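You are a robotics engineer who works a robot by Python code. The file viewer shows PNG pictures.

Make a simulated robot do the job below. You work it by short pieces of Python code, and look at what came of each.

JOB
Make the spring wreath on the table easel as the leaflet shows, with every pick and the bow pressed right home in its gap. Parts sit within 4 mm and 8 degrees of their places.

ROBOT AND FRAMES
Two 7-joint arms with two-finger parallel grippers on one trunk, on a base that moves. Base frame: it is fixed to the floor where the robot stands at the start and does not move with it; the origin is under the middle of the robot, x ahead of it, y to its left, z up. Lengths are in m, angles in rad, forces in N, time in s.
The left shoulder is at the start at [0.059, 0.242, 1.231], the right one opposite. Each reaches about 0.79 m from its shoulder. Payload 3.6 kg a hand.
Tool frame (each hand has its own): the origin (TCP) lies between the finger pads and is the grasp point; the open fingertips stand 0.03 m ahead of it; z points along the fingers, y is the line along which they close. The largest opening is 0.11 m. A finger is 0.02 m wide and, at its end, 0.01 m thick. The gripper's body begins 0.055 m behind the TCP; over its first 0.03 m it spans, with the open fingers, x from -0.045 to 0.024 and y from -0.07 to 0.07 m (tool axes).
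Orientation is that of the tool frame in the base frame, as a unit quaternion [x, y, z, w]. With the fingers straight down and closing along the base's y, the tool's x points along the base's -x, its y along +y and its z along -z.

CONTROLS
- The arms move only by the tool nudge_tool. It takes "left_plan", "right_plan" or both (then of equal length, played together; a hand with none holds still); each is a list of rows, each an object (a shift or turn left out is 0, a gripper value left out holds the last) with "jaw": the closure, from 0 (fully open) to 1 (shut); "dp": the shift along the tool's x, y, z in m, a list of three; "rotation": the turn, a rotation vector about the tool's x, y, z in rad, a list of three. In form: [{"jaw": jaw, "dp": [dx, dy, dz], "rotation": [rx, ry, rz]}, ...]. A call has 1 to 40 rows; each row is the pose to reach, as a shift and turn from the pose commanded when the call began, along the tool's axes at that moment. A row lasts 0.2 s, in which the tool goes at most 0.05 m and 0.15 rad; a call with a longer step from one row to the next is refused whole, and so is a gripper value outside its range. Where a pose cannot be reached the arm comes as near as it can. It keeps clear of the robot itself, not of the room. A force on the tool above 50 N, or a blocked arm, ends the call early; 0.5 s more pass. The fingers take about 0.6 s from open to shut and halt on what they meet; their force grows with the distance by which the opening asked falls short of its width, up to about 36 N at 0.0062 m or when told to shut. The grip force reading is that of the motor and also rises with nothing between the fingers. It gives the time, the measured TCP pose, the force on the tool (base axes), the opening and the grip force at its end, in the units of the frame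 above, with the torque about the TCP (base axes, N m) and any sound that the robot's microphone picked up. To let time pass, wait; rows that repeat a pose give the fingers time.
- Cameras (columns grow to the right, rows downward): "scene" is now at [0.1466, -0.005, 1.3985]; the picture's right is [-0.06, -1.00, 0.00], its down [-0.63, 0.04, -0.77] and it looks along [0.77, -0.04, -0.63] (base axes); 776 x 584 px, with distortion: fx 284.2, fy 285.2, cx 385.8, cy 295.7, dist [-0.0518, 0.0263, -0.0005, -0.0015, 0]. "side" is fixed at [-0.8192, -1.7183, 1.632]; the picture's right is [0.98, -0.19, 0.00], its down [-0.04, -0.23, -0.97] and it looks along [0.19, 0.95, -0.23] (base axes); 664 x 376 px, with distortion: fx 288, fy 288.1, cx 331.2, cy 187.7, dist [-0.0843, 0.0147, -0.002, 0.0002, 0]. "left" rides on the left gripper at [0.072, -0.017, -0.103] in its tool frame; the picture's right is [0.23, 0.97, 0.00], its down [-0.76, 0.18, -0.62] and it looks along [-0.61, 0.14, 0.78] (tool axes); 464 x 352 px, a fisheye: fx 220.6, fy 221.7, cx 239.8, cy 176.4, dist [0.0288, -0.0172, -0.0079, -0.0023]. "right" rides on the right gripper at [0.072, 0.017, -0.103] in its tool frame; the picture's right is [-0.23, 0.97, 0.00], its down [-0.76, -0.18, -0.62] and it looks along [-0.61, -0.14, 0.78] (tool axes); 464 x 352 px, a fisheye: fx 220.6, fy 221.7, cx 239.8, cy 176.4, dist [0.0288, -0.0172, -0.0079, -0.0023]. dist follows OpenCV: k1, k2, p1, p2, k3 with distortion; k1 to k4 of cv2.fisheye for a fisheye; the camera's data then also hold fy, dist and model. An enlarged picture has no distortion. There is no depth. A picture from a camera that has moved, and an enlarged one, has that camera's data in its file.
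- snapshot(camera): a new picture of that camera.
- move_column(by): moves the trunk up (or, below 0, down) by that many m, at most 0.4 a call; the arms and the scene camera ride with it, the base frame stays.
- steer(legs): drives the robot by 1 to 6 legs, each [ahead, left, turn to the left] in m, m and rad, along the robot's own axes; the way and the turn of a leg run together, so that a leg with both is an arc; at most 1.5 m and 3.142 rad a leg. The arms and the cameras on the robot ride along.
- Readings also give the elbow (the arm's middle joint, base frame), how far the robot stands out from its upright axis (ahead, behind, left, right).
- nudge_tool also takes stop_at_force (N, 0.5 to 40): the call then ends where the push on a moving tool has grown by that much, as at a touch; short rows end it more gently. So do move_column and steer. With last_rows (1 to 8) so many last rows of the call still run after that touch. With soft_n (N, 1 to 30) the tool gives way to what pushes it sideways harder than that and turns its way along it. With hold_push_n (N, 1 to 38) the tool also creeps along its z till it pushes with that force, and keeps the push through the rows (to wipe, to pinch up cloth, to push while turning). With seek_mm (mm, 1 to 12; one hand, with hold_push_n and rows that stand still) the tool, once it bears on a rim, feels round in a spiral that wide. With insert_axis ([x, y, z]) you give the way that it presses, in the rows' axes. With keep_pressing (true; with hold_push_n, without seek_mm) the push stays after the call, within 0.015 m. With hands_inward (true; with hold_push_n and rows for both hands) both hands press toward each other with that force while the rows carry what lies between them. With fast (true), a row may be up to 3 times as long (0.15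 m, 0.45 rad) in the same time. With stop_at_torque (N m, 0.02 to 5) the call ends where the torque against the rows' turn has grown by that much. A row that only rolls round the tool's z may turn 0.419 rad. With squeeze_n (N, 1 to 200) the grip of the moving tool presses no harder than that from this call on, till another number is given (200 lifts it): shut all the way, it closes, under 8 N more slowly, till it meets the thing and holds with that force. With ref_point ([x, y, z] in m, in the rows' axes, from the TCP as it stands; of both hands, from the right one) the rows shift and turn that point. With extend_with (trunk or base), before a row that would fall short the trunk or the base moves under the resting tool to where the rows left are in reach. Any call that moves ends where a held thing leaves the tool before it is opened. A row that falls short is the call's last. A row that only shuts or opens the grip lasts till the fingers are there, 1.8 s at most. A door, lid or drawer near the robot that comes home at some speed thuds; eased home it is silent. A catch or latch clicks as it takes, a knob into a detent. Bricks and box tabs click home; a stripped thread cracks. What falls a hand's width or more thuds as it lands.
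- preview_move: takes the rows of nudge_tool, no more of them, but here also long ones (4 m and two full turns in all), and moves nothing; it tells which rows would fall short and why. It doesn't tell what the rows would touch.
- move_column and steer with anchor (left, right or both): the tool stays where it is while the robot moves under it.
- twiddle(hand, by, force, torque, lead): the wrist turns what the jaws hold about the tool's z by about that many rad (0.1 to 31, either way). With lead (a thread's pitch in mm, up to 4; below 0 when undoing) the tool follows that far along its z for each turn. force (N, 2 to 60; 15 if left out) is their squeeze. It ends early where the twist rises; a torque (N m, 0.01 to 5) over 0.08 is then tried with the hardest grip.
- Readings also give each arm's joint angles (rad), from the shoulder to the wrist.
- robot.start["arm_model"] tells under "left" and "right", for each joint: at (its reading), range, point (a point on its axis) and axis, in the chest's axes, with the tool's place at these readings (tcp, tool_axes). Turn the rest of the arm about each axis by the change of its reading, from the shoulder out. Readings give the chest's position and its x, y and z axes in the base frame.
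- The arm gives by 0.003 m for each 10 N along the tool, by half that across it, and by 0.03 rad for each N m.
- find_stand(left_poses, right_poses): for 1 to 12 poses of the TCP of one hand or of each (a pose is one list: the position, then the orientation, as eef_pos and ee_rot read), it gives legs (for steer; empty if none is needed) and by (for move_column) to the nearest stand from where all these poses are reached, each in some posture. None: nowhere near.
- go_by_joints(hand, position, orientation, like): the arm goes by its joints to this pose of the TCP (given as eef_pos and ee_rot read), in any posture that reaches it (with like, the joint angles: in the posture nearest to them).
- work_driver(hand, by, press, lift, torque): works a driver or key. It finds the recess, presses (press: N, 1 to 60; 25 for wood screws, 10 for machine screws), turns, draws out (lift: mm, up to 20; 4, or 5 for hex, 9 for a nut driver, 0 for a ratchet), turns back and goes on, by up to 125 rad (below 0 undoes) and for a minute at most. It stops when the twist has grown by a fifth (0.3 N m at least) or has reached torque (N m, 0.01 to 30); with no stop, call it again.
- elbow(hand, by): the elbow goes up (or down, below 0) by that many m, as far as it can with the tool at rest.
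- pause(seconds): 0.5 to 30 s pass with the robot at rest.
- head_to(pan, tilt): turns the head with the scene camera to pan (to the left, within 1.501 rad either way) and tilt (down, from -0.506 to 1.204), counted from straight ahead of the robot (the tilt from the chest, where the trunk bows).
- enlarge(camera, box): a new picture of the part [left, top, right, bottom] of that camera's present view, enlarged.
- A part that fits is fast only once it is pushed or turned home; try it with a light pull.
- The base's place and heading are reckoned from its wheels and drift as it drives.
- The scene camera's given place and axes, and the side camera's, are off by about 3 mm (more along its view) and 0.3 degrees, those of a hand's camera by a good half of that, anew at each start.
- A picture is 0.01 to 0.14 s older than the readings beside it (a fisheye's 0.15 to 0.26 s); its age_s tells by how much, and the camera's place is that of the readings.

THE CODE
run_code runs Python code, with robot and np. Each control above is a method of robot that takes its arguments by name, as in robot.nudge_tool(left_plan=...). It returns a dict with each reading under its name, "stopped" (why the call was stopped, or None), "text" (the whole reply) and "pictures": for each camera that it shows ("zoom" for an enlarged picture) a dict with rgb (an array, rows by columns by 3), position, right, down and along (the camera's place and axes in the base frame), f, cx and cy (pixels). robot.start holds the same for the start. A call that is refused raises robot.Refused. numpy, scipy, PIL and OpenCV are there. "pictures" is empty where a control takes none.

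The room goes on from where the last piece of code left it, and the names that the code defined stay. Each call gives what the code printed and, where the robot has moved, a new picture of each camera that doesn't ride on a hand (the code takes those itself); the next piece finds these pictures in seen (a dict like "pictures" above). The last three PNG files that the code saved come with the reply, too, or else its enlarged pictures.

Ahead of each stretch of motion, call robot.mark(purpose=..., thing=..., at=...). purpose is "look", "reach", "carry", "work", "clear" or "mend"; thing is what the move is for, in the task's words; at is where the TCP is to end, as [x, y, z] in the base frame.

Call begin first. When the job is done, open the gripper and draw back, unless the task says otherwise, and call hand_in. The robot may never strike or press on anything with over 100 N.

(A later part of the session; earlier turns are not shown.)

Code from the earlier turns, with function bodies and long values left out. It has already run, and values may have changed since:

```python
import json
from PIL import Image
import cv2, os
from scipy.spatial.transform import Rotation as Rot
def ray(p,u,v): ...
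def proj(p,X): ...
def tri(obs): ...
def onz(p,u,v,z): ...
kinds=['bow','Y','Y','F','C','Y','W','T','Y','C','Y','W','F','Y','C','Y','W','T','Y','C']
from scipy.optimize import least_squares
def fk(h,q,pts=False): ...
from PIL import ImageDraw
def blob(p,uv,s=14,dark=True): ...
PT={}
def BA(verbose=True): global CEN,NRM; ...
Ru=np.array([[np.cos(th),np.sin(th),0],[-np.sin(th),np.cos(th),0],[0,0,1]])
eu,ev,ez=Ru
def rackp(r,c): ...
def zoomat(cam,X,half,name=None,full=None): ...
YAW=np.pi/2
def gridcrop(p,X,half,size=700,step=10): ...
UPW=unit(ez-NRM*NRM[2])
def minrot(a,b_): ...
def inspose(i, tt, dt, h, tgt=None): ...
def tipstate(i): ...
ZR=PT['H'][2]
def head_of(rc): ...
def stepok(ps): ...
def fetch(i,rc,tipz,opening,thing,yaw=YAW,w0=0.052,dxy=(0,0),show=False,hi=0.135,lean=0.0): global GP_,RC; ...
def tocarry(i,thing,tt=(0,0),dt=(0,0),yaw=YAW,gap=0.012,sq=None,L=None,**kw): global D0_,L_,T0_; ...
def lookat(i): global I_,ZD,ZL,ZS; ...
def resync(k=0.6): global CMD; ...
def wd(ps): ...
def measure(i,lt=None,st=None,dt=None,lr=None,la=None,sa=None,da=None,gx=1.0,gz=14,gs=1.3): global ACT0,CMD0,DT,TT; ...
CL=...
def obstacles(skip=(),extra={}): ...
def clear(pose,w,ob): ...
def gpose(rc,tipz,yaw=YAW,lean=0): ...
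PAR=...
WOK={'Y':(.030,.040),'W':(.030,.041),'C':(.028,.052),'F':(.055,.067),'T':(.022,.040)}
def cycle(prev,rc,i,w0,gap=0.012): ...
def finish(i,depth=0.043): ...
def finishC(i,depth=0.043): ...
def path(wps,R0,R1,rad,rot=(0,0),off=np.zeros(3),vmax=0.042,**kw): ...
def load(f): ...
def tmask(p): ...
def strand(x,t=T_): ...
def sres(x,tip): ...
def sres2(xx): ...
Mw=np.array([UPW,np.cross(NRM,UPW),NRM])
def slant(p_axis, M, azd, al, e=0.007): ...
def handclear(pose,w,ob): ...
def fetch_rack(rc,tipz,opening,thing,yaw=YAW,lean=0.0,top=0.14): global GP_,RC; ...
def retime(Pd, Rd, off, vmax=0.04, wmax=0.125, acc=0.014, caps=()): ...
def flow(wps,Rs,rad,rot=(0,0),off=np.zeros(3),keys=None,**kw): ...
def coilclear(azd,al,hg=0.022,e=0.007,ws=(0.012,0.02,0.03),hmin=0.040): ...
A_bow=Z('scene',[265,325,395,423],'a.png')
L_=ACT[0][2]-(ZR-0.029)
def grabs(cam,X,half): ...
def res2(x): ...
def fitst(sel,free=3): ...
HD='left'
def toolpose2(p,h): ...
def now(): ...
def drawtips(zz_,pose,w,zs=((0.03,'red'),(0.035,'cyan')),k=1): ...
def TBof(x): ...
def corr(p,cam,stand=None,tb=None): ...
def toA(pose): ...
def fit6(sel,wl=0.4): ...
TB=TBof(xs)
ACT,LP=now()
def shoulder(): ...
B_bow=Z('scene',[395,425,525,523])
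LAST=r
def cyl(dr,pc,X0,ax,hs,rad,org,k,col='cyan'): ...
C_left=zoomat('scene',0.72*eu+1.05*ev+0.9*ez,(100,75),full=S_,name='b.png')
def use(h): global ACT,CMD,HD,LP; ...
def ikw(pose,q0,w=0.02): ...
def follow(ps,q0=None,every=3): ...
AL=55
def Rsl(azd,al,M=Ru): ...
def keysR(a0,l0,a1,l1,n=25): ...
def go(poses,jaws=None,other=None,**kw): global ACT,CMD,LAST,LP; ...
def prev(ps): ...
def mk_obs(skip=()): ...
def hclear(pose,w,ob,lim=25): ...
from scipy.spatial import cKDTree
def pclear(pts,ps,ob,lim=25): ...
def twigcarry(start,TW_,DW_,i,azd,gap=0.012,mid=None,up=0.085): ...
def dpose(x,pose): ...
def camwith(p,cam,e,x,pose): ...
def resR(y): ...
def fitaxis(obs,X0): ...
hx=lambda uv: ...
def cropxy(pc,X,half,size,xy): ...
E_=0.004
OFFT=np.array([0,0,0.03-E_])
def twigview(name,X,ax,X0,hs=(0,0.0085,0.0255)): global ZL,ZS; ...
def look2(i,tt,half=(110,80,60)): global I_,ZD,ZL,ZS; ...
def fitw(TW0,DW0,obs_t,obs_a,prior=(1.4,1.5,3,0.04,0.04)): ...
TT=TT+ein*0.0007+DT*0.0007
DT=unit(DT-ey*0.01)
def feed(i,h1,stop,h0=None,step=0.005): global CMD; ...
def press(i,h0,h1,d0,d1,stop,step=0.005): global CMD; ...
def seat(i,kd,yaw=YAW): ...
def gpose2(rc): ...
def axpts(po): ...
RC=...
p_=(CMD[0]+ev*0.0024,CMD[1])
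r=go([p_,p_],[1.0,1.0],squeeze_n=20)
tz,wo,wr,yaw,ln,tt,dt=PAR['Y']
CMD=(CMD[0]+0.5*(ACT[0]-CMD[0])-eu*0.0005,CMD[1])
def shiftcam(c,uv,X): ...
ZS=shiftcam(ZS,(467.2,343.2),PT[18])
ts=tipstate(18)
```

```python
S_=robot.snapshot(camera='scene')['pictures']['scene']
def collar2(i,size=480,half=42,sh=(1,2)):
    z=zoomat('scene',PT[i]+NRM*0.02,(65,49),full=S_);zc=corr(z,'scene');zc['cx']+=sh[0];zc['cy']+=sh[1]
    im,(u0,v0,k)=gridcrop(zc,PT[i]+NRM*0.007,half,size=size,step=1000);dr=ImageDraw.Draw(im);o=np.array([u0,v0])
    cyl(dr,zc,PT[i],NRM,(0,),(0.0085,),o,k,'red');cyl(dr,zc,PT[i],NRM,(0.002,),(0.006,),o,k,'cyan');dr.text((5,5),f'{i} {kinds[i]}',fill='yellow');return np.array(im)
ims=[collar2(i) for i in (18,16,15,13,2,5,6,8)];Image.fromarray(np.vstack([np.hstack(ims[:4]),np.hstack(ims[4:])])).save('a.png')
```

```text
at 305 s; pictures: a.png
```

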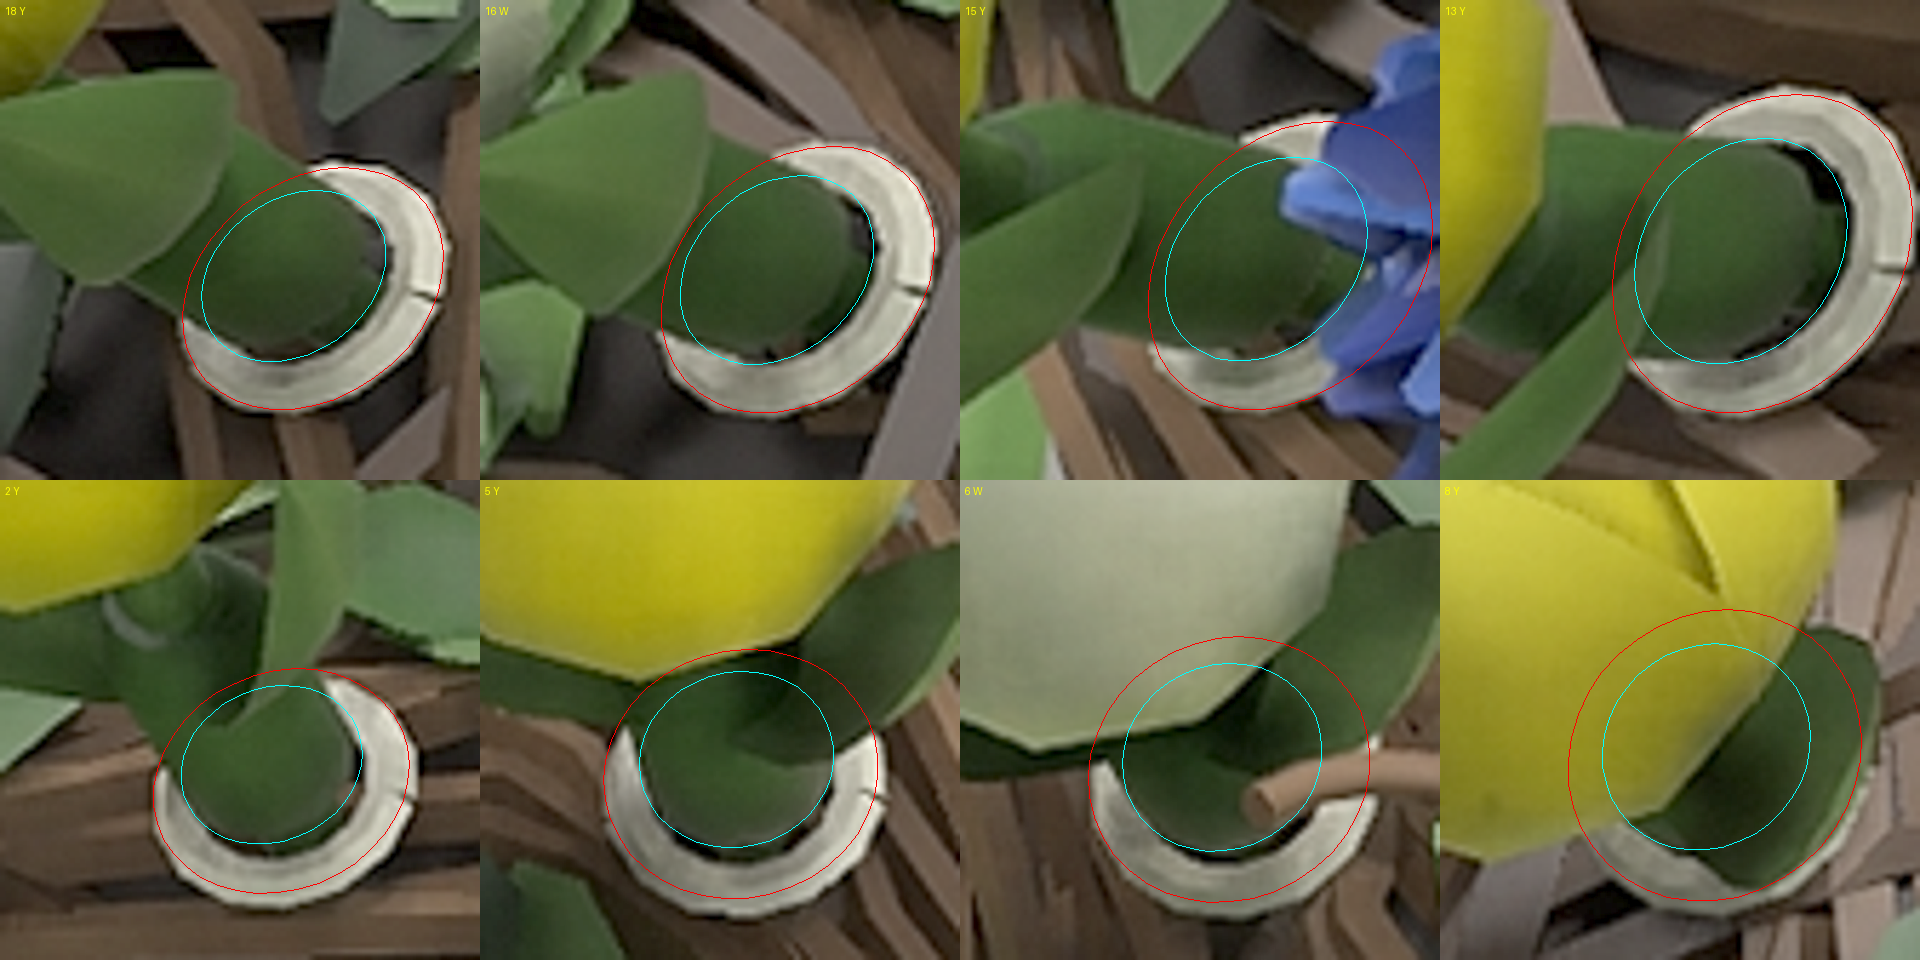

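```python
tz,wo,wr,yaw,ln,tt,dt=PAR['C'];resync(0.5)
print(hclear(gpose((0,1),tz),wo,mk_obs()))
ok=fetch(18,(0,1),tz,wo,'cornflower',yaw=yaw,w0=0.047,lean=ln,dxy=(-0.0005,0.002))
zoomat('left',head_of(RC)-ez*0.02,80,full=LP,name='b.png');ZS=corr(zoomat('scene',head_of(RC),(65,49)),'scene');drawtips(ZS,ACT,wo,zs=((0.03,'red'),)).save('a.png')
```

```text
{(0, 1): 4.0}
bend 0.0 wrist (np.float64(0.305), np.float64(0.437)) step (np.float64(0.0407), 0.037)
t 310.9 rows 22 stopped None err [0.7 2.1 0.4] [-0.5  0.5 -0.1] F [-0.1, 0.1, -0.5] T [-0.03, 0.01, 0.01] w 0.0605 0.1 q [1.724, -0.164, -2.044, 1.723, 1.904, -1.272, 0.67] ["left joints allow a turn about the tool's z of: [3.84, -2.618]"]
elbow [0.5927 0.4993 1.2517]
at 311 s; pictures: scene, side, b.png, a.png
```

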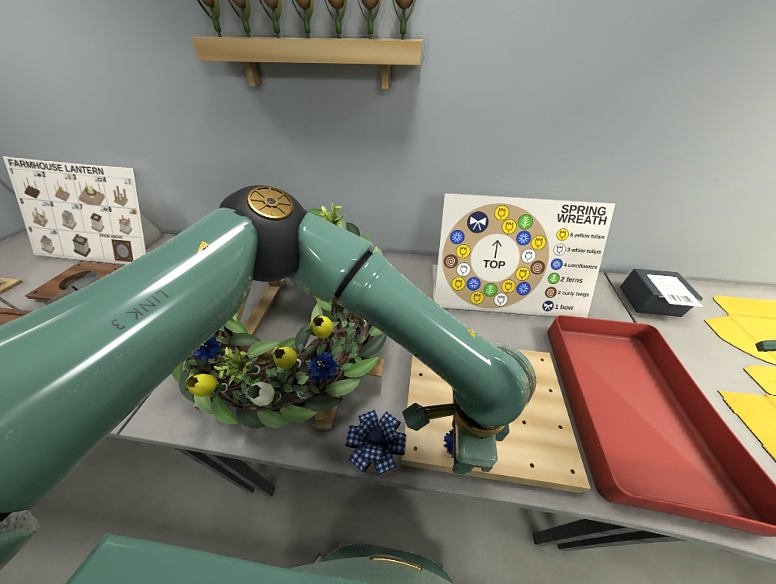

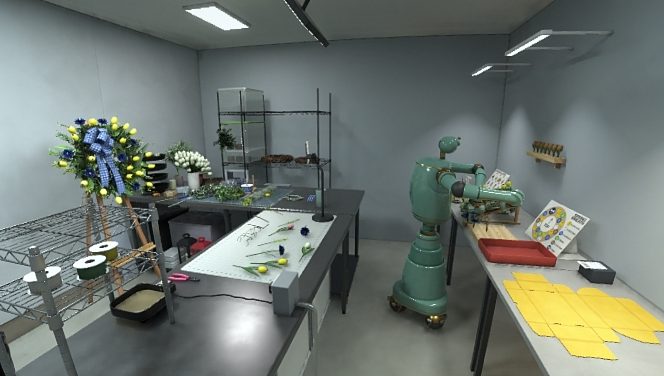

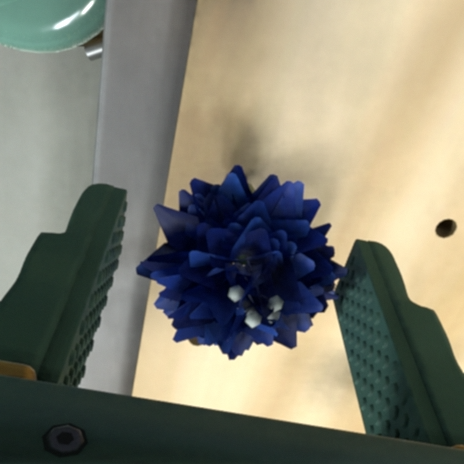

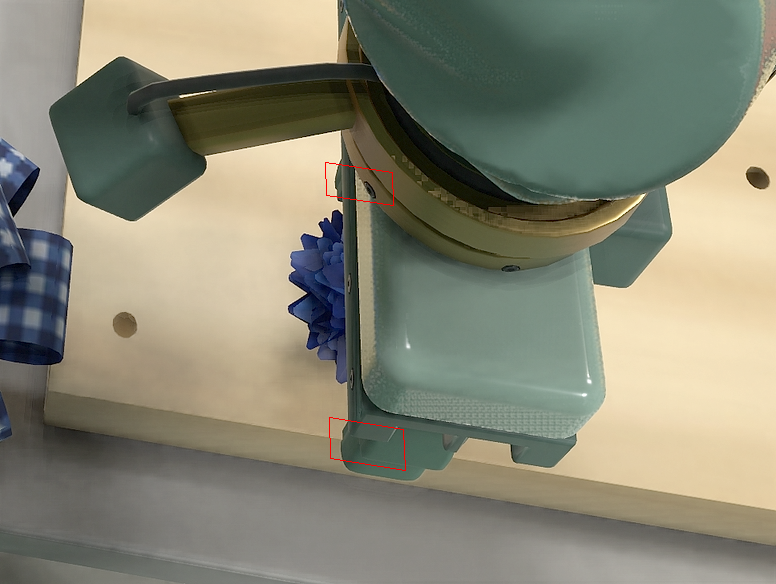

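```python
resync(0.4);p_=(CMD[0]+eu*0.0015,CMD[1]);r=go([p_]*3,[1.0]*3,squeeze_n=9);zoomat('left',head_of(RC)-ez*0.02,80,full=LP,name='b.png')
if WOK['C'][0]<r['left_gripper_width']<WOK['C'][1] and np.linalg.norm(r['left_torque'])<0.25:
    if tocarry(19,'cornflower',tt=tt,dt=dt,yaw=YAW+0.25,gap=0.014): lookat(19);resync(0.6)
```

```text
t 312.0 rows 3 stopped None err [1.9 0.2 0.3] [ 0.5  2.4 -1.1] F [0.6, -0.4, 1.8] T [-0.01, -0.01, 0.01] w 0.0496 5.3 q [1.723, -0.162, -2.042, 1.714, 1.913, -1.276, 0.658] ["left joints allow a turn about the tool's z of: [3.84, -2.618]"]
bend 0.0 wrist (np.float64(0.329), np.float64(0.466)) step (np.float64(0.0394), 0.043)
t 317.6 rows 27 stopped None err [ 0.2  3.3 -0.2] [ 3.4  3.1 -1.5] F [0.2, -0.1, 0.4] T [-0.01, 0.02, 0.0] w 0.0333 5.9 q [1.887, 1.271, -1.7, 1.574, 1.963, -1.487, -1.072] ["left joints allow a turn about the tool's z of: [1.92, -4.014]"]
elbow [0.4115 0.8672 1.2705]
expected tip [[233.9849 252.6688]] [[444.6459 335.5757]] [[340.422  222.6889]] ring [[236.6029 244.3708]] [[476.8021 353.4459]] [[346.3293 235.9116]]
at 318 s; pictures: scene, side, b.png, a.png
```

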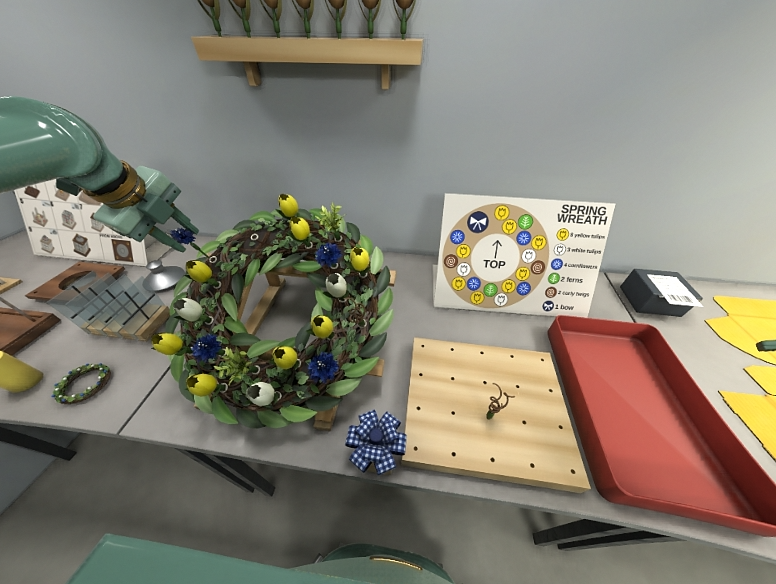

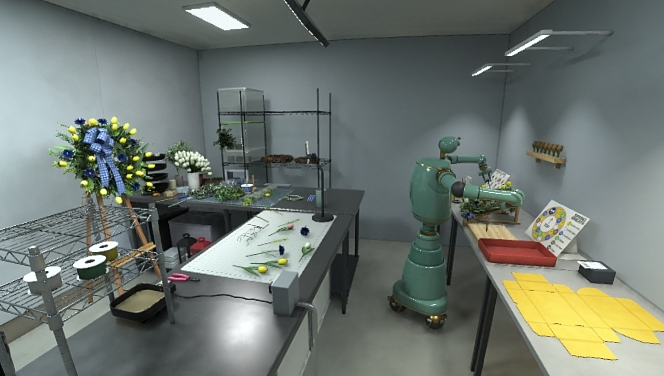

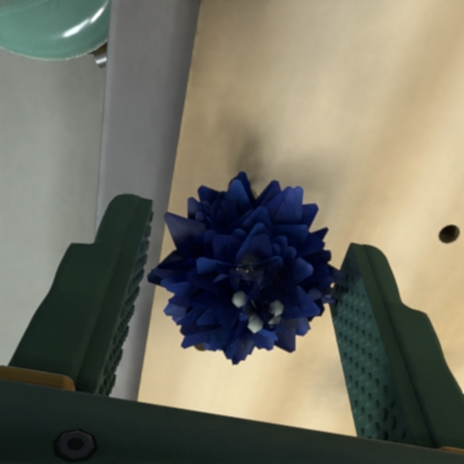

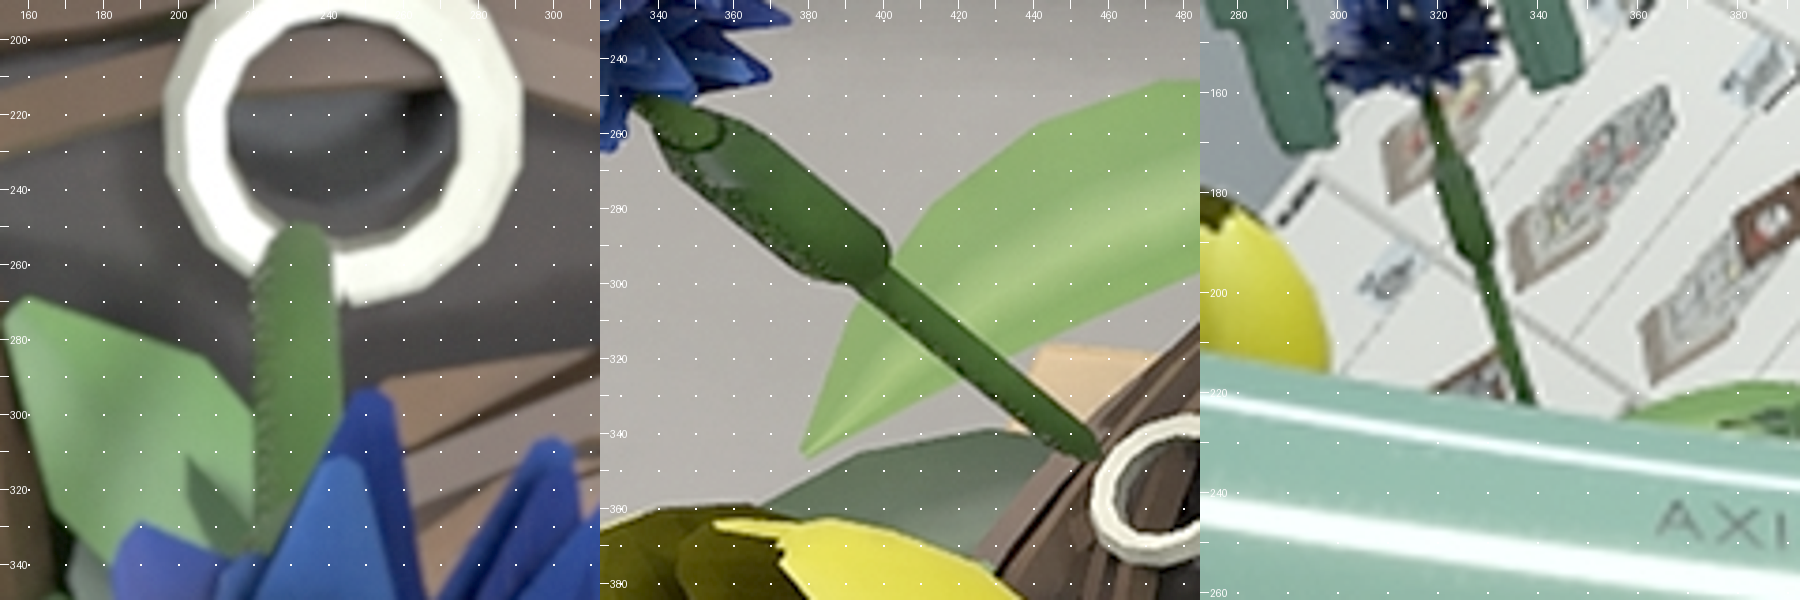

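```python
ZS=shiftcam(ZS,(477.5,355.2),PT[19]);Lr=L_;L_=Lr+0.004
measure(19,lt=(232.6,256.5),st=(456,345.3),lr=(244.1,223.2),la=[(231.6,290.7)],sa=[(399.2,297.9),(428.5,321.9),(356.5,264.5)],da=[(318.6,161.6),(329,194.6),(337.6,221.6)],gx=0.5,gs=2.5)
print(clear(inspose(19,TT,DT,-0.036),0.059,obstacles()))
zoomat('left',ACT[0]+ACT[1][:,2]*0.02,80,full=LP,name='b.png');zoomat('scene',ACT[0]+ACT[1][:,2]*0.03,(65,49),name='a.png');zoomat('side',ACT[0]+ACT[1][:,2]*0.03,(35,20),name='c.png')
```

```text
shift [0.6979 1.7541]
ring shift px [  7.4971 -21.1708]
tip [ -2.7  -3.3 101.6] lean [ 0.017 -0.024] L 104.5 res [-1.1 -1.9 -0.4 -1.4 -0.6 -1.2  0.3 -0.5 -1.1 -0.9 -0.2  0.6  0.9  1. ]
tip to ring [ -1.   -2.4 -12.7]
{}
at 318 s; pictures: b.png, a.png, c.png
```

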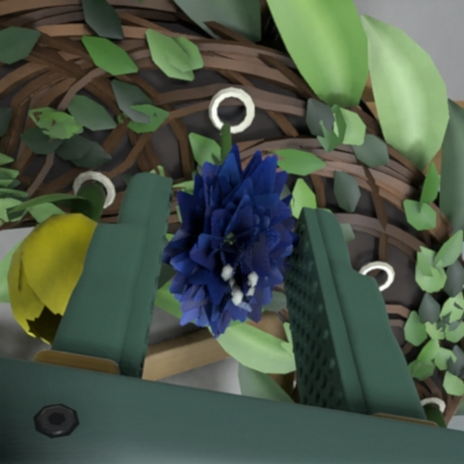

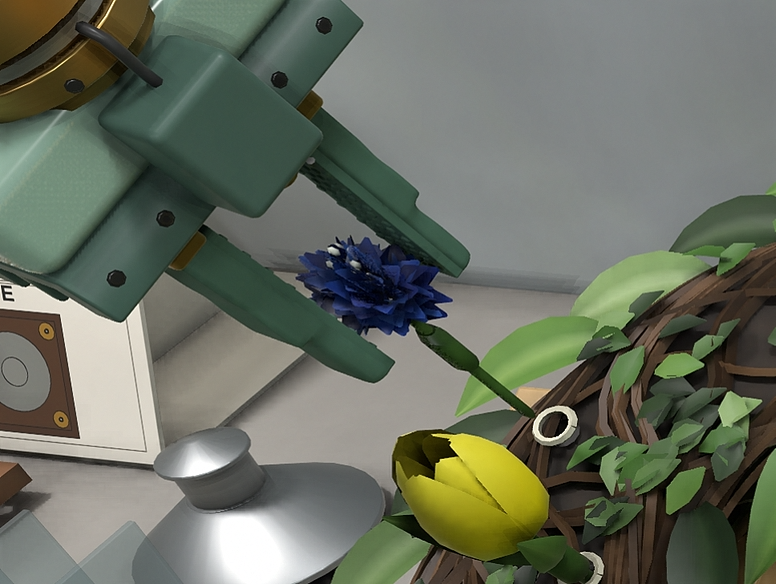

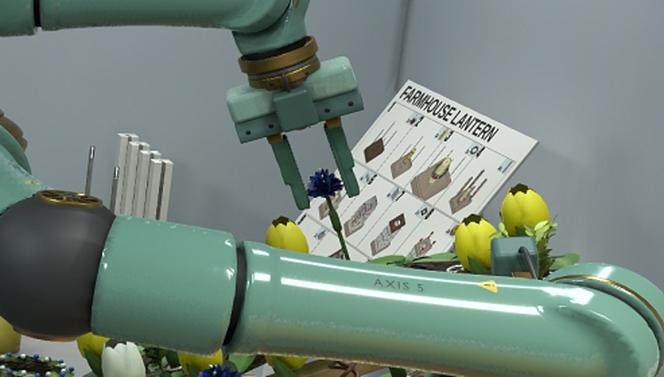

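```python
L_=Lr+0.002
measure(19,lt=(232.6,256.5),st=(456,345.3),lr=(244.1,223.2),la=[(231.6,290.7)],sa=[(399.2,297.9),(428.5,321.9),(356.5,264.5)],da=[(318.6,161.6),(329,194.6),(337.6,221.6)],gx=-3.2,gs=2.0)
if abs(DT[0])<0.06 and abs(DT[1])<0.06: print(finishC(19))
```

```text
ring shift px [  7.4971 -21.1708]
tip [ -2.7  -3.2 101.6] lean [ 0.03  -0.022] L 102.5 res [-0.4 -1.1 -0.4 -1.4 -0.5 -0.9  0.2 -0.6 -1.  -0.8  0.   0.4  0.8  1. ]
tip to ring [ -1.   -2.4 -12.7]
t 320.5 rows 12 stopped None err [-1.  -1.2  3.2] [ 0.2 -2.7 -2.6] F [-0.9, 1.5, 6.0] T [0.0, -0.05, -0.01] w 0.0329 5.9 q [1.758, 1.225, -1.7, 1.491, 1.885, -1.292, -1.178] ["left joints allow a turn about the tool's z of: [1.745, -4.189]"]
state [-2.9  0.9 39.5] push 6.1
(array([ 1.1,  1. , -6.1]), array([ 0.03, -0.04,  0.02]))
t 321.1 rows 1 stopped None err [-1.8 -2.5  2.4] [ 4.4 -6.3 -0.1] F [-2.8, 1.2, 6.3] T [0.02, -0.04, -0.03] w 0.0317 6.9 q [1.751, 1.22, -1.7, 1.489, 1.876, -1.279, -1.178] ["left joints allow a turn about the tool's z of: [1.745, -4.189]", 'heard: snap']
[-3.7  0.3 42.4] (array([-0.3,  0. , -7. ]), array([-0.04,  0.07,  0.04]))
t 322.0 rows 2 stopped None err [ 0.3 -0.7 -0.3] [ 1.2  1.  -1.1] F [-0.2, -0.8, -0.5] T [-0.01, 0.0, -0.01] w 0.0589 0.1 q [1.749, 1.216, -1.702, 1.48, 1.883, -1.285, -1.182] ["left joints allow a turn about the tool's z of: [1.745, -4.189]"]
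True
at 322 s; pictures: scene, side, col.png
```

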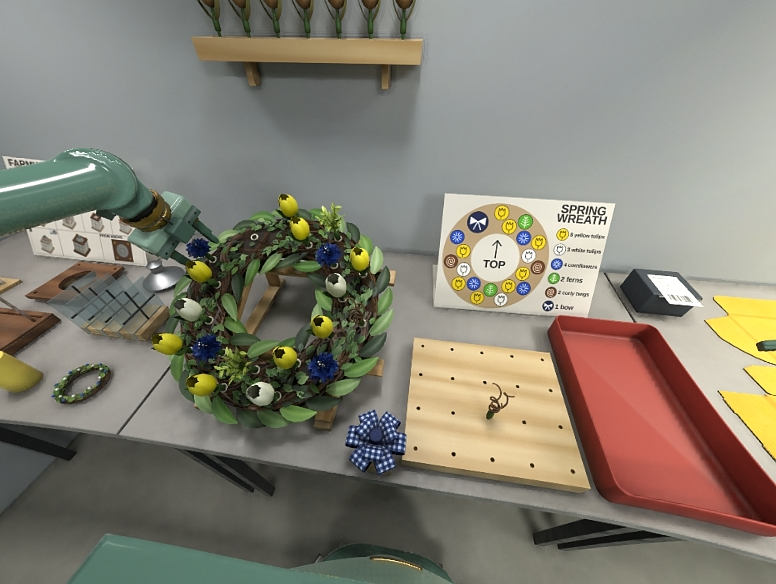

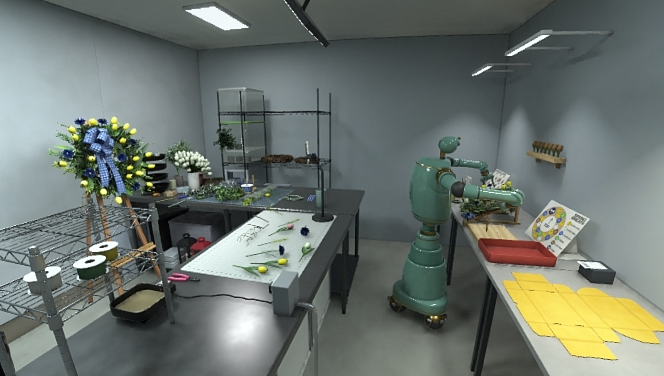

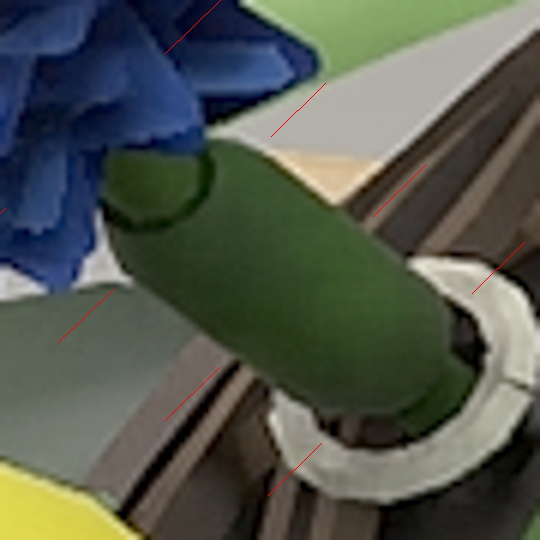

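```python
S_=robot.snapshot(camera='scene')['pictures']['scene']
ims=[collar2(i) for i in (19,18,14,4,3,12,9,7)];Image.fromarray(np.vstack([np.hstack(ims[:4]),np.hstack(ims[4:])])).save('a.png')
zoomat('side',PT[9]+NRM*0.03,(35,20),name='b.png');zoomat('left',PT[19]+NRM*0.02,60,name='c.png')
```

```text
at 322 s; pictures: a.png, b.png, c.png
```

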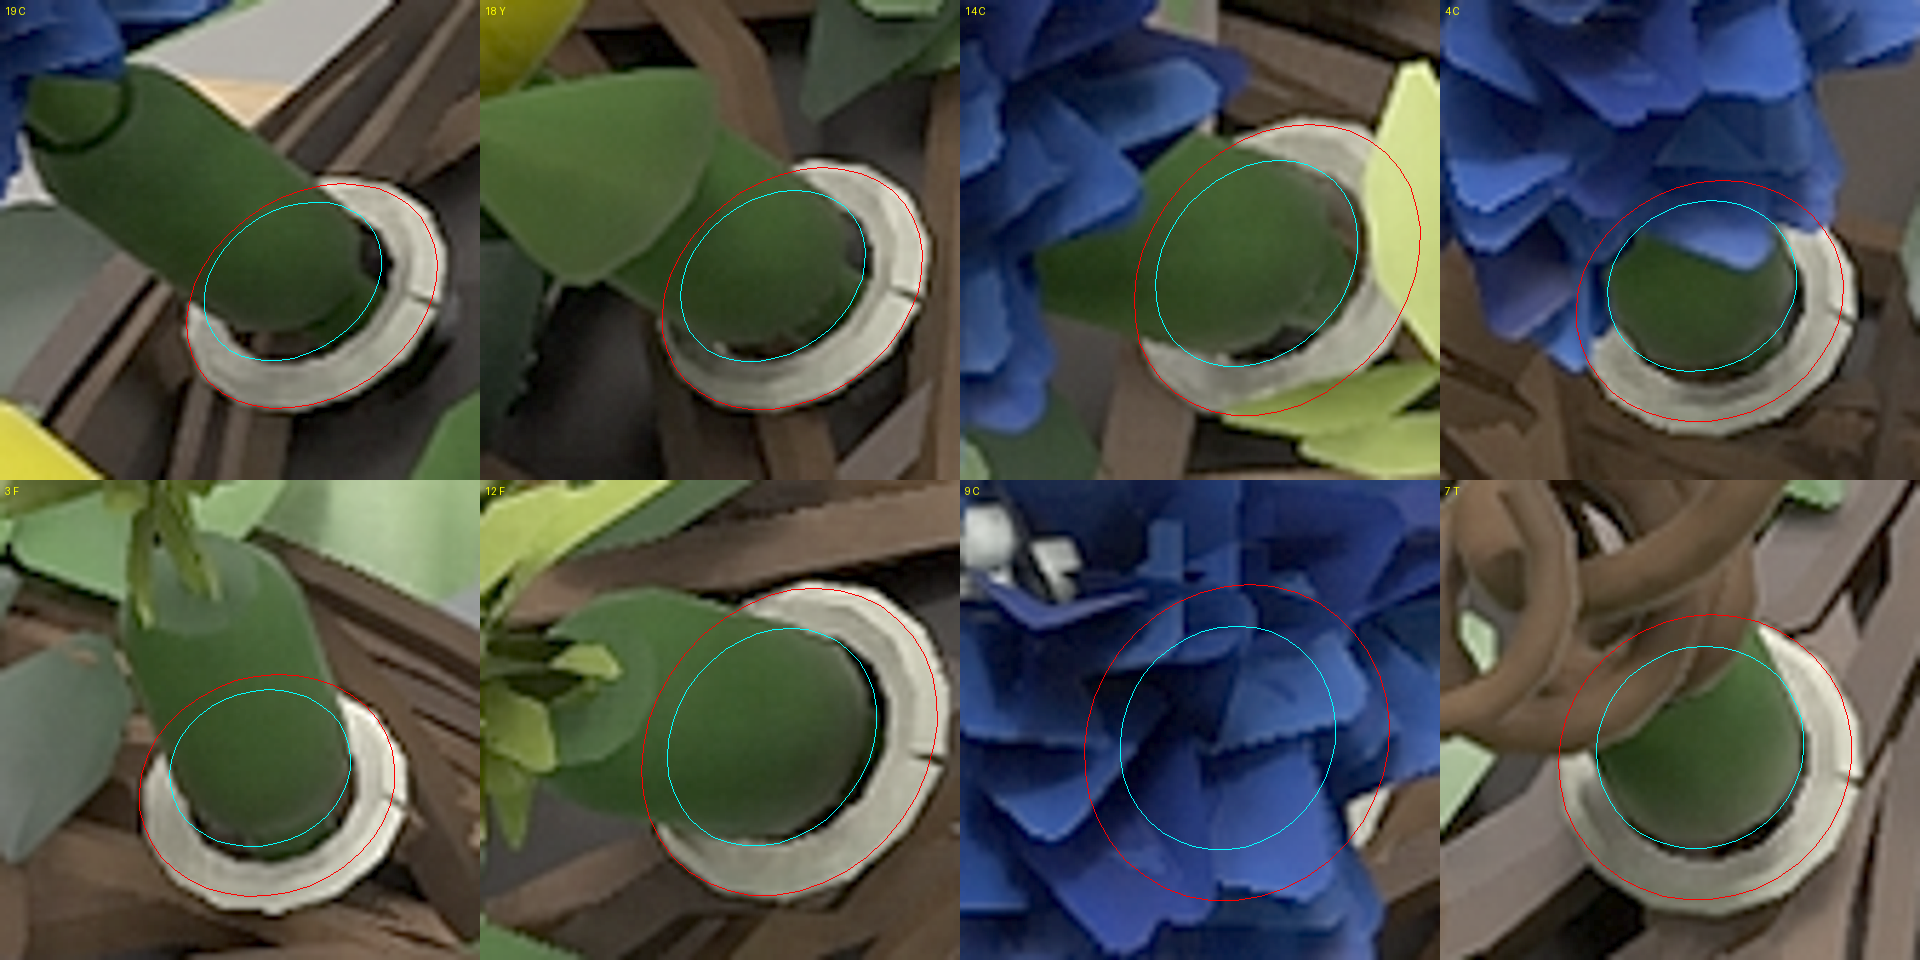

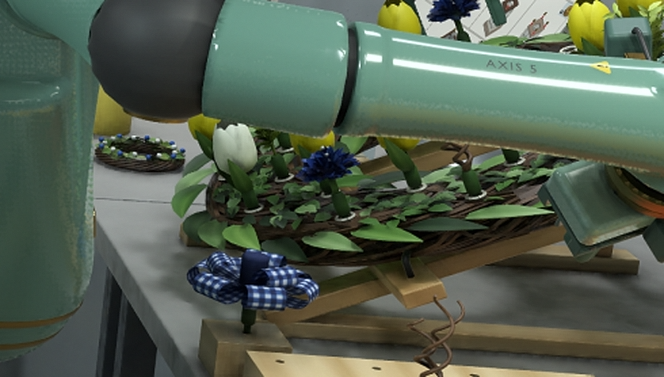

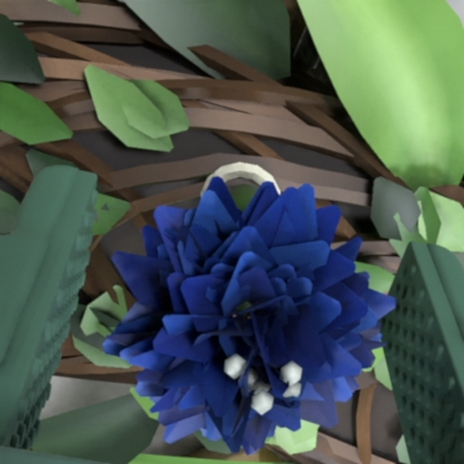

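```python
cl_=corr(C_left,'scene')
for b0_,t_ in (((462,408),(332,288)),((280,385),(118,260)),((556,272),(480,157))):
    Xb=onz(cl_,*b0_,0.825 if b0_[1]>300 else 0.845);o,d=ray(cl_,*t_);s_=((Xb-o)[:2]@d[:2])/(d[:2]@d[:2]);print('pane',np.round(Ru@Xb,3),np.round(Ru@(o+d*s_),3))
print('candle ring',np.round(Ru@onz(cl_,260,540,0.835),3))
C_bow=zoomat('scene',np.array([0.52,0.375,0.9])@Ru,(65,49),full=S_,name='a.png')
D_bow=zoomat('side',np.array([0.52,0.375,0.89])@Ru,(28,16),name='b.png');Image.fromarray(B_bow['rgb']).save('c.png')
```

```text
pane [0.692 1.018 0.825] [0.691 1.019 0.942]
pane [0.691 1.151 0.825] [0.689 1.152 0.947]
pane [0.794 1.019 0.845] [0.801 1.014 0.946]
candle ring [0.586 1.051 0.835]
at 322 s; pictures: a.png, b.png, c.png
```

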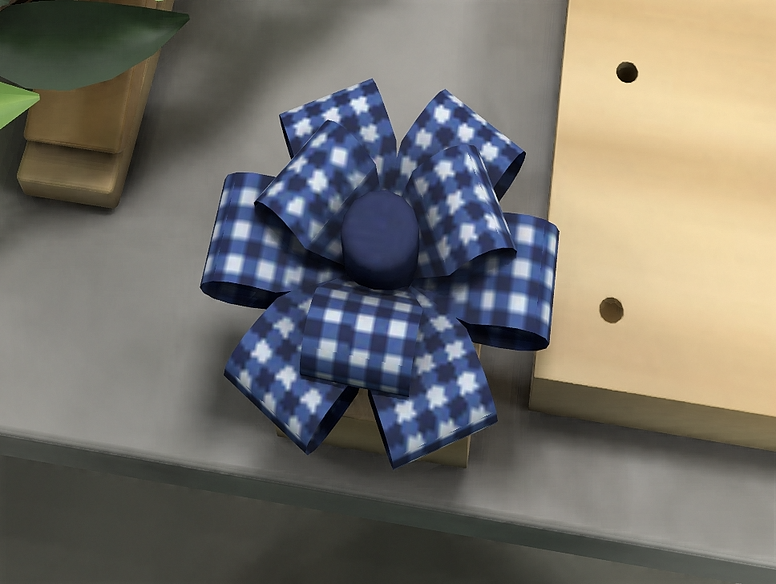

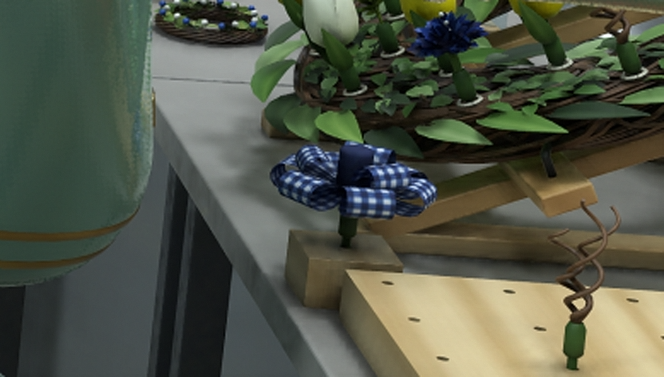

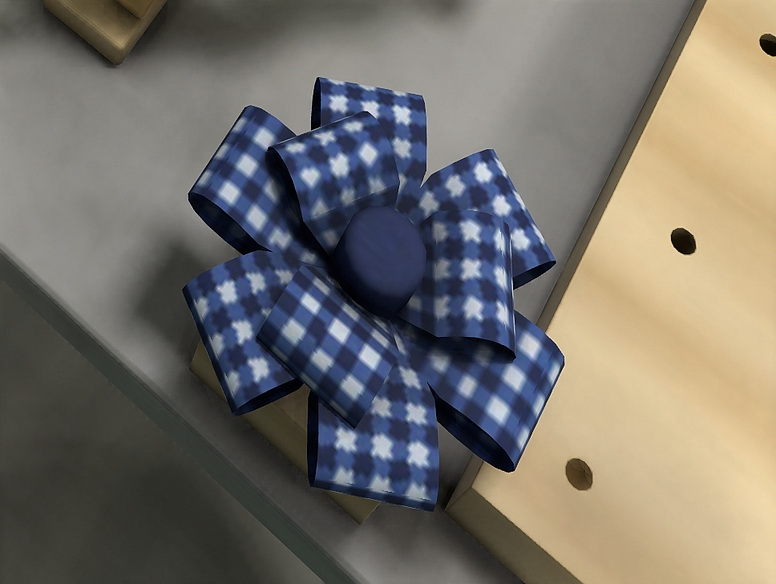

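```python
cAb=corr(A_bow,'scene',1);cCb=shiftcam(corr(C_bow,'scene'),blob(C_bow,(611,310),24),rackp(0,0));cDb=corr(D_bow,'side')
KN,e_=tri([(cAb,376,197),(cCb,380,221),(cDb,356,146)]);print('knot top',np.round(Ru@KN,4),e_)
o,d=ray(cDb,346,246);s_=(KN@ev-o@ev)/(d@ev);print('stem at block',np.round(Ru@(o+d*s_),4));BB=o+d*s_
for nm,uv in (('collar bottom',(347,236)),('loops bottom',(348,214))):
    o,d=ray(cDb,*uv);s_=(KN@ev-o@ev)/(d@ev);print(nm,np.round(Ru@(o+d*s_),4))
print('side check of twig hole',proj(cDb,rackp(1,2)),proj(cDb,rackp(0,0)),proj(cDb,rackp(1,0)))
def mk_obs(skip=()):
    ob=obstacles(skip=skip)
    th=np.linspace(0,2*np.pi,60);b_=np.vstack([np.c_[r_*np.cos(th),r_*np.sin(th),np.full(60,h_)] for r_,h_ in ((0.057,-0.018),(0.057,-0.03),(0.05,-0.012),(0.04,-0.004),(0.03,0.001),(0.02,0.001),(0.01,0.001))])
    if 'bow' not in skip: ob['bow']=KN+b_@Ru
    uu,vv=np.meshgrid(np.linspace(0.69,0.80,23),np.linspace(1.015,1.155,29));ob['panes']=np.c_[uu.ravel(),vv.ravel(),np.full(uu.size,0.947)]@Ru
    WCn=np.mean([PT[i] for i in (1,3,5,7,9,11,13,15,17,19)],0);cc_=least_squares(lambda x:[np.linalg.norm(PT[i]-(CEN+UPW*x[0]+Mw[1]*x[1]))-x[2] for i in (1,3,5,7,9,11,13,15,17,19)],[0,0,0.19]).x
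    th=np.linspace(0,2*np.pi,300);ob['wreath']=np.vstack([CEN+UPW*cc_[0]+Mw[1]*cc_[1]+(cc_[2]+dr_)*(np.outer(np.cos(th),UPW)+np.outer(np.sin(th),Mw[1]))+NRM*h_ for dr_,h_ in ((0.02,0.0),(0.04,0.0),(0.06,0.0),(0.075,-0.005))])
    return ob
ob=mk_obs();ob2=mk_obs(skip=[(1,2)])
for azd in (15,30,45,60):
    G=slant(rackp(1,2)+ez*0.021,Ru,azd,AL,E_);PRE=(G[0]-G[1][:,2]*0.045,G[1]);print('rack',azd,wd([G,PRE]),hclear(G,0.035,ob2,50),hclear(PRE,0.035,ob2,50))
for azd in (50,60,70,80):
    G7=slant(PT[17]+NRM*0.016,Mw,azd,AL,E_);bk=(G7[0]-G7[1][:,2]*0.06,G7[1]);print('gap',azd,wd([G7,bk]),hclear(G7,0.034,ob2,50),hclear(bk,0.034,ob2,50))
```

```text
shift [0.7767 1.9677]
knot top [0.5301 0.3794 0.9245] [0.9, 1.0, 0.8]
stem at block [0.5304 0.3794 0.852 ]
collar bottom [0.5303 0.3794 0.8593]
loops bottom [0.5293 0.3794 0.8753]
side check of twig hole [[571.2055 368.1841]] [[386.5066 282.6564]] [[507.8571 291.0434]]
rack 15 (np.float64(0.424), np.float64(0.457)) {'bow': 43.7} {'bow': 48.5}
rack 30 (np.float64(0.391), np.float64(0.432)) {'bow': 21.6} {'bow': 23.5}
rack 45 (np.float64(0.375), np.float64(0.419)) {'bow': 20.7} {'bow': 19.4}
rack 60 (np.float64(0.377), np.float64(0.421)) {'bow': 11.5} {'bow': 13.6, 'wreath': 49.9}
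gap 50 (np.float64(0.5), np.float64(0.502)) {'wreath': 5.4, 15: 22.5, 16: 27.9, 18: 43.9} {'wreath': 37.5, 16: 44.9}
gap 60 (np.float64(0.522), np.float64(0.53)) {'wreath': 7.7, 16: 29.9, 15: 36.5, 18: 41.2} {'wreath': 37.3}
gap 70 (np.float64(0.543), np.float64(0.556)) {'wreath': 10.3, 16: 31.6, 18: 38.1} {'wreath': 37.6}
gap 80 (np.float64(0.561), np.float64(0.579)) {'wreath': 12.7, 18: 34.2, 16: 34.4} {'wreath': 38.3}
at 322 s; pictures: none, as the robot has not moved
```

```python
def armclear(ps,ob,q0=None,lim=60):
    Cp_=TB[0]@np.array(LAST['chest position'])+TB[1];CR_=TB[0]@np.array(LAST['chest axes']).T;q=np.array(LAST[HD+'_joint angles'] if q0 is None else q0);out={}
    T_={k:cKDTree(v[::3]) for k,v in ob.items()}
    for j,p_ in enumerate(ps):
        q=ikw(p_,q)[0];o=[Cp_+CR_@x for x in fk(HD,q,True)[2]];seg=np.vstack([np.linspace(o[a],o[a+1],8) for a in (1,2,3,4)])
        for k,t in T_.items():
            d=(t.query(seg)[0].min()-0.06)*1000
            if d<out.get(k,(lim,0))[0]: out[k]=(round(float(d)),j)
    return out
AZ=35;GA=rackp(1,2)+ez*0.021;G=slant(GA,Ru,AZ,AL,E_);PRE=(G[0]-G[1][:,2]*0.045,G[1])
resync(0.5);t0=CMD[0]+CMD[1]@OFFT;tp_=PRE[0]+PRE[1]@OFFT
w=[t0,PT[19]+NRM*0.16,np.array([0.72,0.38,1.135])@Ru,tp_-G[1][:,2]*0.05+ez*0.03+eu*0.02,tp_-G[1][:,2]*0.03,tp_]
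R0_=CMD[1];Rmid=Rsl(-25,8);Rs=[R0_]+[Rsl(-25+(AZ+25)*t,8+(AL-8)*t) for t in np.linspace(0,1,9)]
ang=[0]+[Rot.from_matrix(a.T@b_).magnitude() for a,b_ in zip(Rs,Rs[1:])];keys=np.cumsum(ang)/np.sum(ang)
ps=flow(w,Rs,[(0.06,0.08),0.12,(0.08,0.02),(0.02,0.028)],rot=(0.07,0.035),off=OFFT,keys=keys,caps=[(0,0.02,0.018),(-0.02,0,0.018)])
print(len(ps),stepok(ps),wd(ps),[(k,hclear(p_,0.059 if k<8 else 0.035,ob)) for k,p_ in enumerate(ps) if hclear(p_,0.059 if k<8 else 0.035,ob)]);PSL=ps
TW_=G[1].T@(-ez*(0.021+0.029))+OFFT;DW_=G[1].T@(-ez)
def carry17(start,TW_,DW_,gap=0.014,azd=60):
    t0=start[0]+start[1]@TW_;Rt=Rsl(azd,AL,Mw);Rt=minrot(Rt@DW_,-NRM)@Rt
    w=[t0,np.r_[t0[:2],ZR+0.10],np.array([0.76,0.30,1.15])@Ru,np.array([0.76,0.60,1.15])@Ru,PT[17]+NRM*0.15,PT[17]+NRM*gap]
    return flow(w,[start[1],Rt],[(0.075,0.07),0.12,0.12,(0.08,0.07)],rot=(0.06,0.12),off=TW_,caps=[(0,0.035,0.014),(-0.03,0,0.018)])
cs=carry17(G,TW_,DW_);G7=slant(PT[17]+NRM*0.008,Mw,60,AL,E_);bk=(G7[0]-G7[1][:,2]*0.07,G7[1])
tw=(CL['T']-[0,0,0.021])[::10];tw=np.vstack([tw,np.c_[np.zeros((20,2)),np.linspace(-0.05,0,20)]])@Ru@G[1]+OFFT
print(len(cs),wd(cs),[(k,hclear(p_,0.013,ob2)) for k,p_ in enumerate(cs) if hclear(p_,0.013,ob2)],pclear(tw,cs,ob2))
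print('arm',armclear(PSL+[G]+cs+[G7,bk],ob));q=follow(PSL+[G]+cs+[G7,bk],every=4)
print(prev(PSL[1::2]+[G]+cs[1::2]+[G7,bk]))
```

```text
29 (np.float64(0.0388), 0.122) (np.float64(0.305), np.float64(0.481)) [(0, {19: 3.6, 18: 19.0}), (1, {19: 3.8, 18: 19.6}), (2, {19: 18.1, 18: 20.1}), (26, {'bow': 24.3}), (27, {(1, 2): 20.0, 'bow': 20.8}), (28, {(1, 2): 17.5, 'bow': 19.8})]
31 (np.float64(0.322), np.float64(0.498)) [(0, {'bow': 24.9})] {'wreath': (24.8, 30)}
arm {10: (49, 26), 8: (46, 29), 9: (46, 29), 7: (44, 30), 'bow': (42, 29)}
0 [ 1.76  1.23 -1.7   1.49  1.89 -1.31 -1.18] 0.0 0.0 elbow [0.42 0.85 1.25] tcp [0.788 0.801 1.073]
4 [ 1.99  1.31 -1.64  1.71  2.07 -1.68 -0.95] 0.0 0.0 elbow [0.39 0.86 1.28] tcp [0.739 0.77  1.173]
8 [ 2.03  1.02 -1.68  1.86  2.19 -1.82 -0.83] 0.0 0.0 elbow [0.47 0.82 1.31] tcp [0.728 0.62  1.174]
12 [ 2.03  0.64 -1.69  1.73  2.37 -1.95 -0.97] 0.0 0.0 elbow [0.54 0.73 1.34] tcp [0.725 0.501 1.168]
16 [ 1.94  0.45 -1.64  1.97  1.98 -1.85 -0.96] 0.0 0.0 elbow [0.57 0.68 1.32] tcp [0.698 0.398 1.144]
20 [ 1.74  0.29 -1.72  2.23  1.38 -1.81 -0.87] 0.0 0.0 elbow [0.6  0.63 1.26] tcp [0.64  0.317 1.078]
24 [ 1.43  0.04 -2.01  2.19  0.74 -1.84 -0.76] 0.0 0.0 elbow [0.59 0.56 1.16] tcp [0.56  0.237 0.973]
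28 [ 1.35 -0.06 -2.13  1.96  0.57 -1.67 -0.76] 0.0 0.0 elbow [0.58 0.53 1.13] tcp [0.568 0.208 0.913]
32 [ 1.41 -0.1  -2.1   1.86  0.59 -1.54 -0.83] 0.0 0.0 elbow [0.58 0.51 1.15] tcp [0.598 0.187 0.923]
36 [ 1.69  0.05 -1.88  2.1   0.88 -1.57 -0.96] 0.0 0.0 elbow [0.6  0.56 1.24] tcp [0.623 0.21  1.051]
40 [ 1.94  0.42 -1.79  2.15  0.98 -1.16 -1.43] 0.0 0.0 elbow [0.58 0.67 1.32] tcp [0.7   0.286 1.161]
44 [ 2.09  0.92 -1.87  2.2   1.11 -0.7  -2.13] 0.0 0.0 elbow [0.49 0.8  1.32] tcp [0.732 0.426 1.211]
48 [ 2.62  1.32 -2.52  2.23  1.41 -0.32 -2.95] 11.5 0.111 elbow [0.36 0.87 1.31] tcp [0.72  0.583 1.205]
52 [ 0.13  2.17 -0.56  1.91  0.34  0.91 -2.69] 0.0 0.0 elbow [0.31 0.84 1.41] tcp [0.669 0.73  1.183]
56 [ 0.09  1.92 -0.71  1.55  0.06  1.22 -2.86] 0.0 0.0 elbow [0.31 0.87 1.33] tcp [0.646 0.831 1.1  ]
60 [-0.04  1.61 -0.4   1.39 -0.27  1.15 -2.66] 0.0 0.0 elbow [0.32 0.88 1.24] tcp [0.674 0.831 1.038]
62 [ 0.15  1.5  -0.56  1.15 -0.46  1.39 -2.74] 0.0 0.0 elbow [0.32 0.88 1.21] tcp [0.654 0.881 1.012]
left hand would fall short: row 12, 13, 14, 15, 16, 17, 18, 24, 28, 29, 30, 31, 32 (row 12: the arm would meet the robot's body; short by 0.037 m and 0.087 rad; another posture of the arm reaches the last pose; with extend_with the robot looks for a place from which the rows are in reach)
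at 322 s; pictures: scene, side
```

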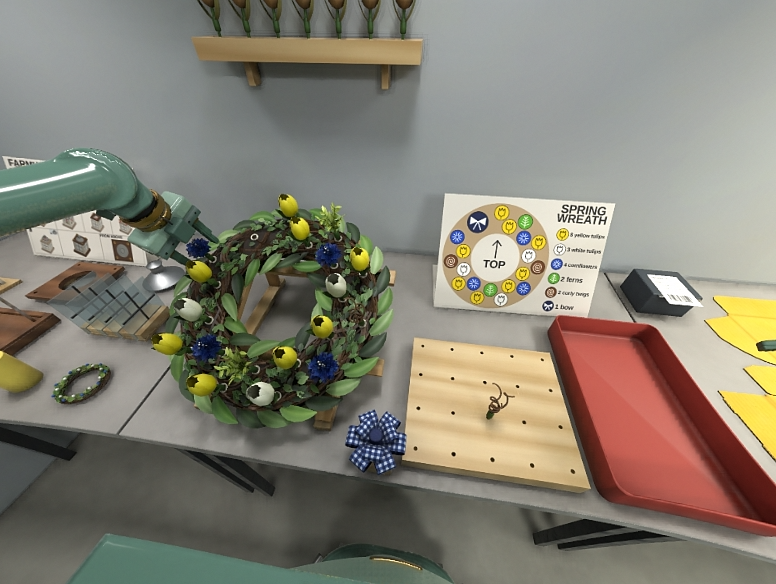

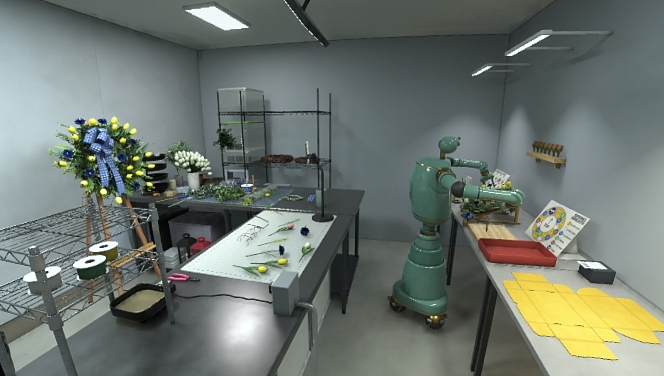

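```python
BX=np.r_[KN[:2],0.852]
def bowview(pc,half,size=900,hs=(0.0,0.04,0.05,0.06,0.0725),rad=(0.003,0.011,0.011,0.011,0.011),lines=True):
    im,(u0,v0,k)=gridcrop(pc,BX+ez*0.05,half,size=size,step=1000);dr=ImageDraw.Draw(im)
    if lines: cyl(dr,pc,BX,ez,hs,rad,np.array([u0,v0]),k,'red')
    return np.array(im)
Image.fromarray(np.hstack([bowview(cDb,95),bowview(cDb,95,lines=False)])).save('a.png')
Image.fromarray(np.hstack([bowview(cAb,165),bowview(cCb,190)])).save('b.png')
fs=sorted([f for f in os.listdir('pics') if f.endswith(('left.json','right.json'))]);cand=[]
for f in fs:
    d=json.load(open('pics/'+f));v_=KN-np.array(d['position']);D_=np.linalg.norm(v_);c_=v_@np.array(d['along'])/D_
    if D_<0.3 and c_>0.62: cand.append((f[:-5],round(D_,3),round(c_,2),round(float(np.degrees(np.arcsin(-v_[2]/D_))))))
print(cand)
```

```text
[('558_left', np.float64(0.294), np.float64(0.86), 36), ('560_left', np.float64(0.297), np.float64(0.86), 36), ('571_left', np.float64(0.263), np.float64(0.9), 48), ('579_left', np.float64(0.229), np.float64(0.84), 39), ('581_left', np.float64(0.228), np.float64(0.84), 39), ('600_left', np.float64(0.278), np.float64(0.76), 44), ('602_left', np.float64(0.281), np.float64(0.76), 44), ('791_right', np.float64(0.272), np.float64(0.72), 62), ('801_right', np.float64(0.257), np.float64(0.67), 56), ('809_right', np.float64(0.248), np.float64(0.62), 53), ('817_right', np.float64(0.246), np.float64(0.62), 53)]
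at 322 s; pictures: a.png, b.png
```

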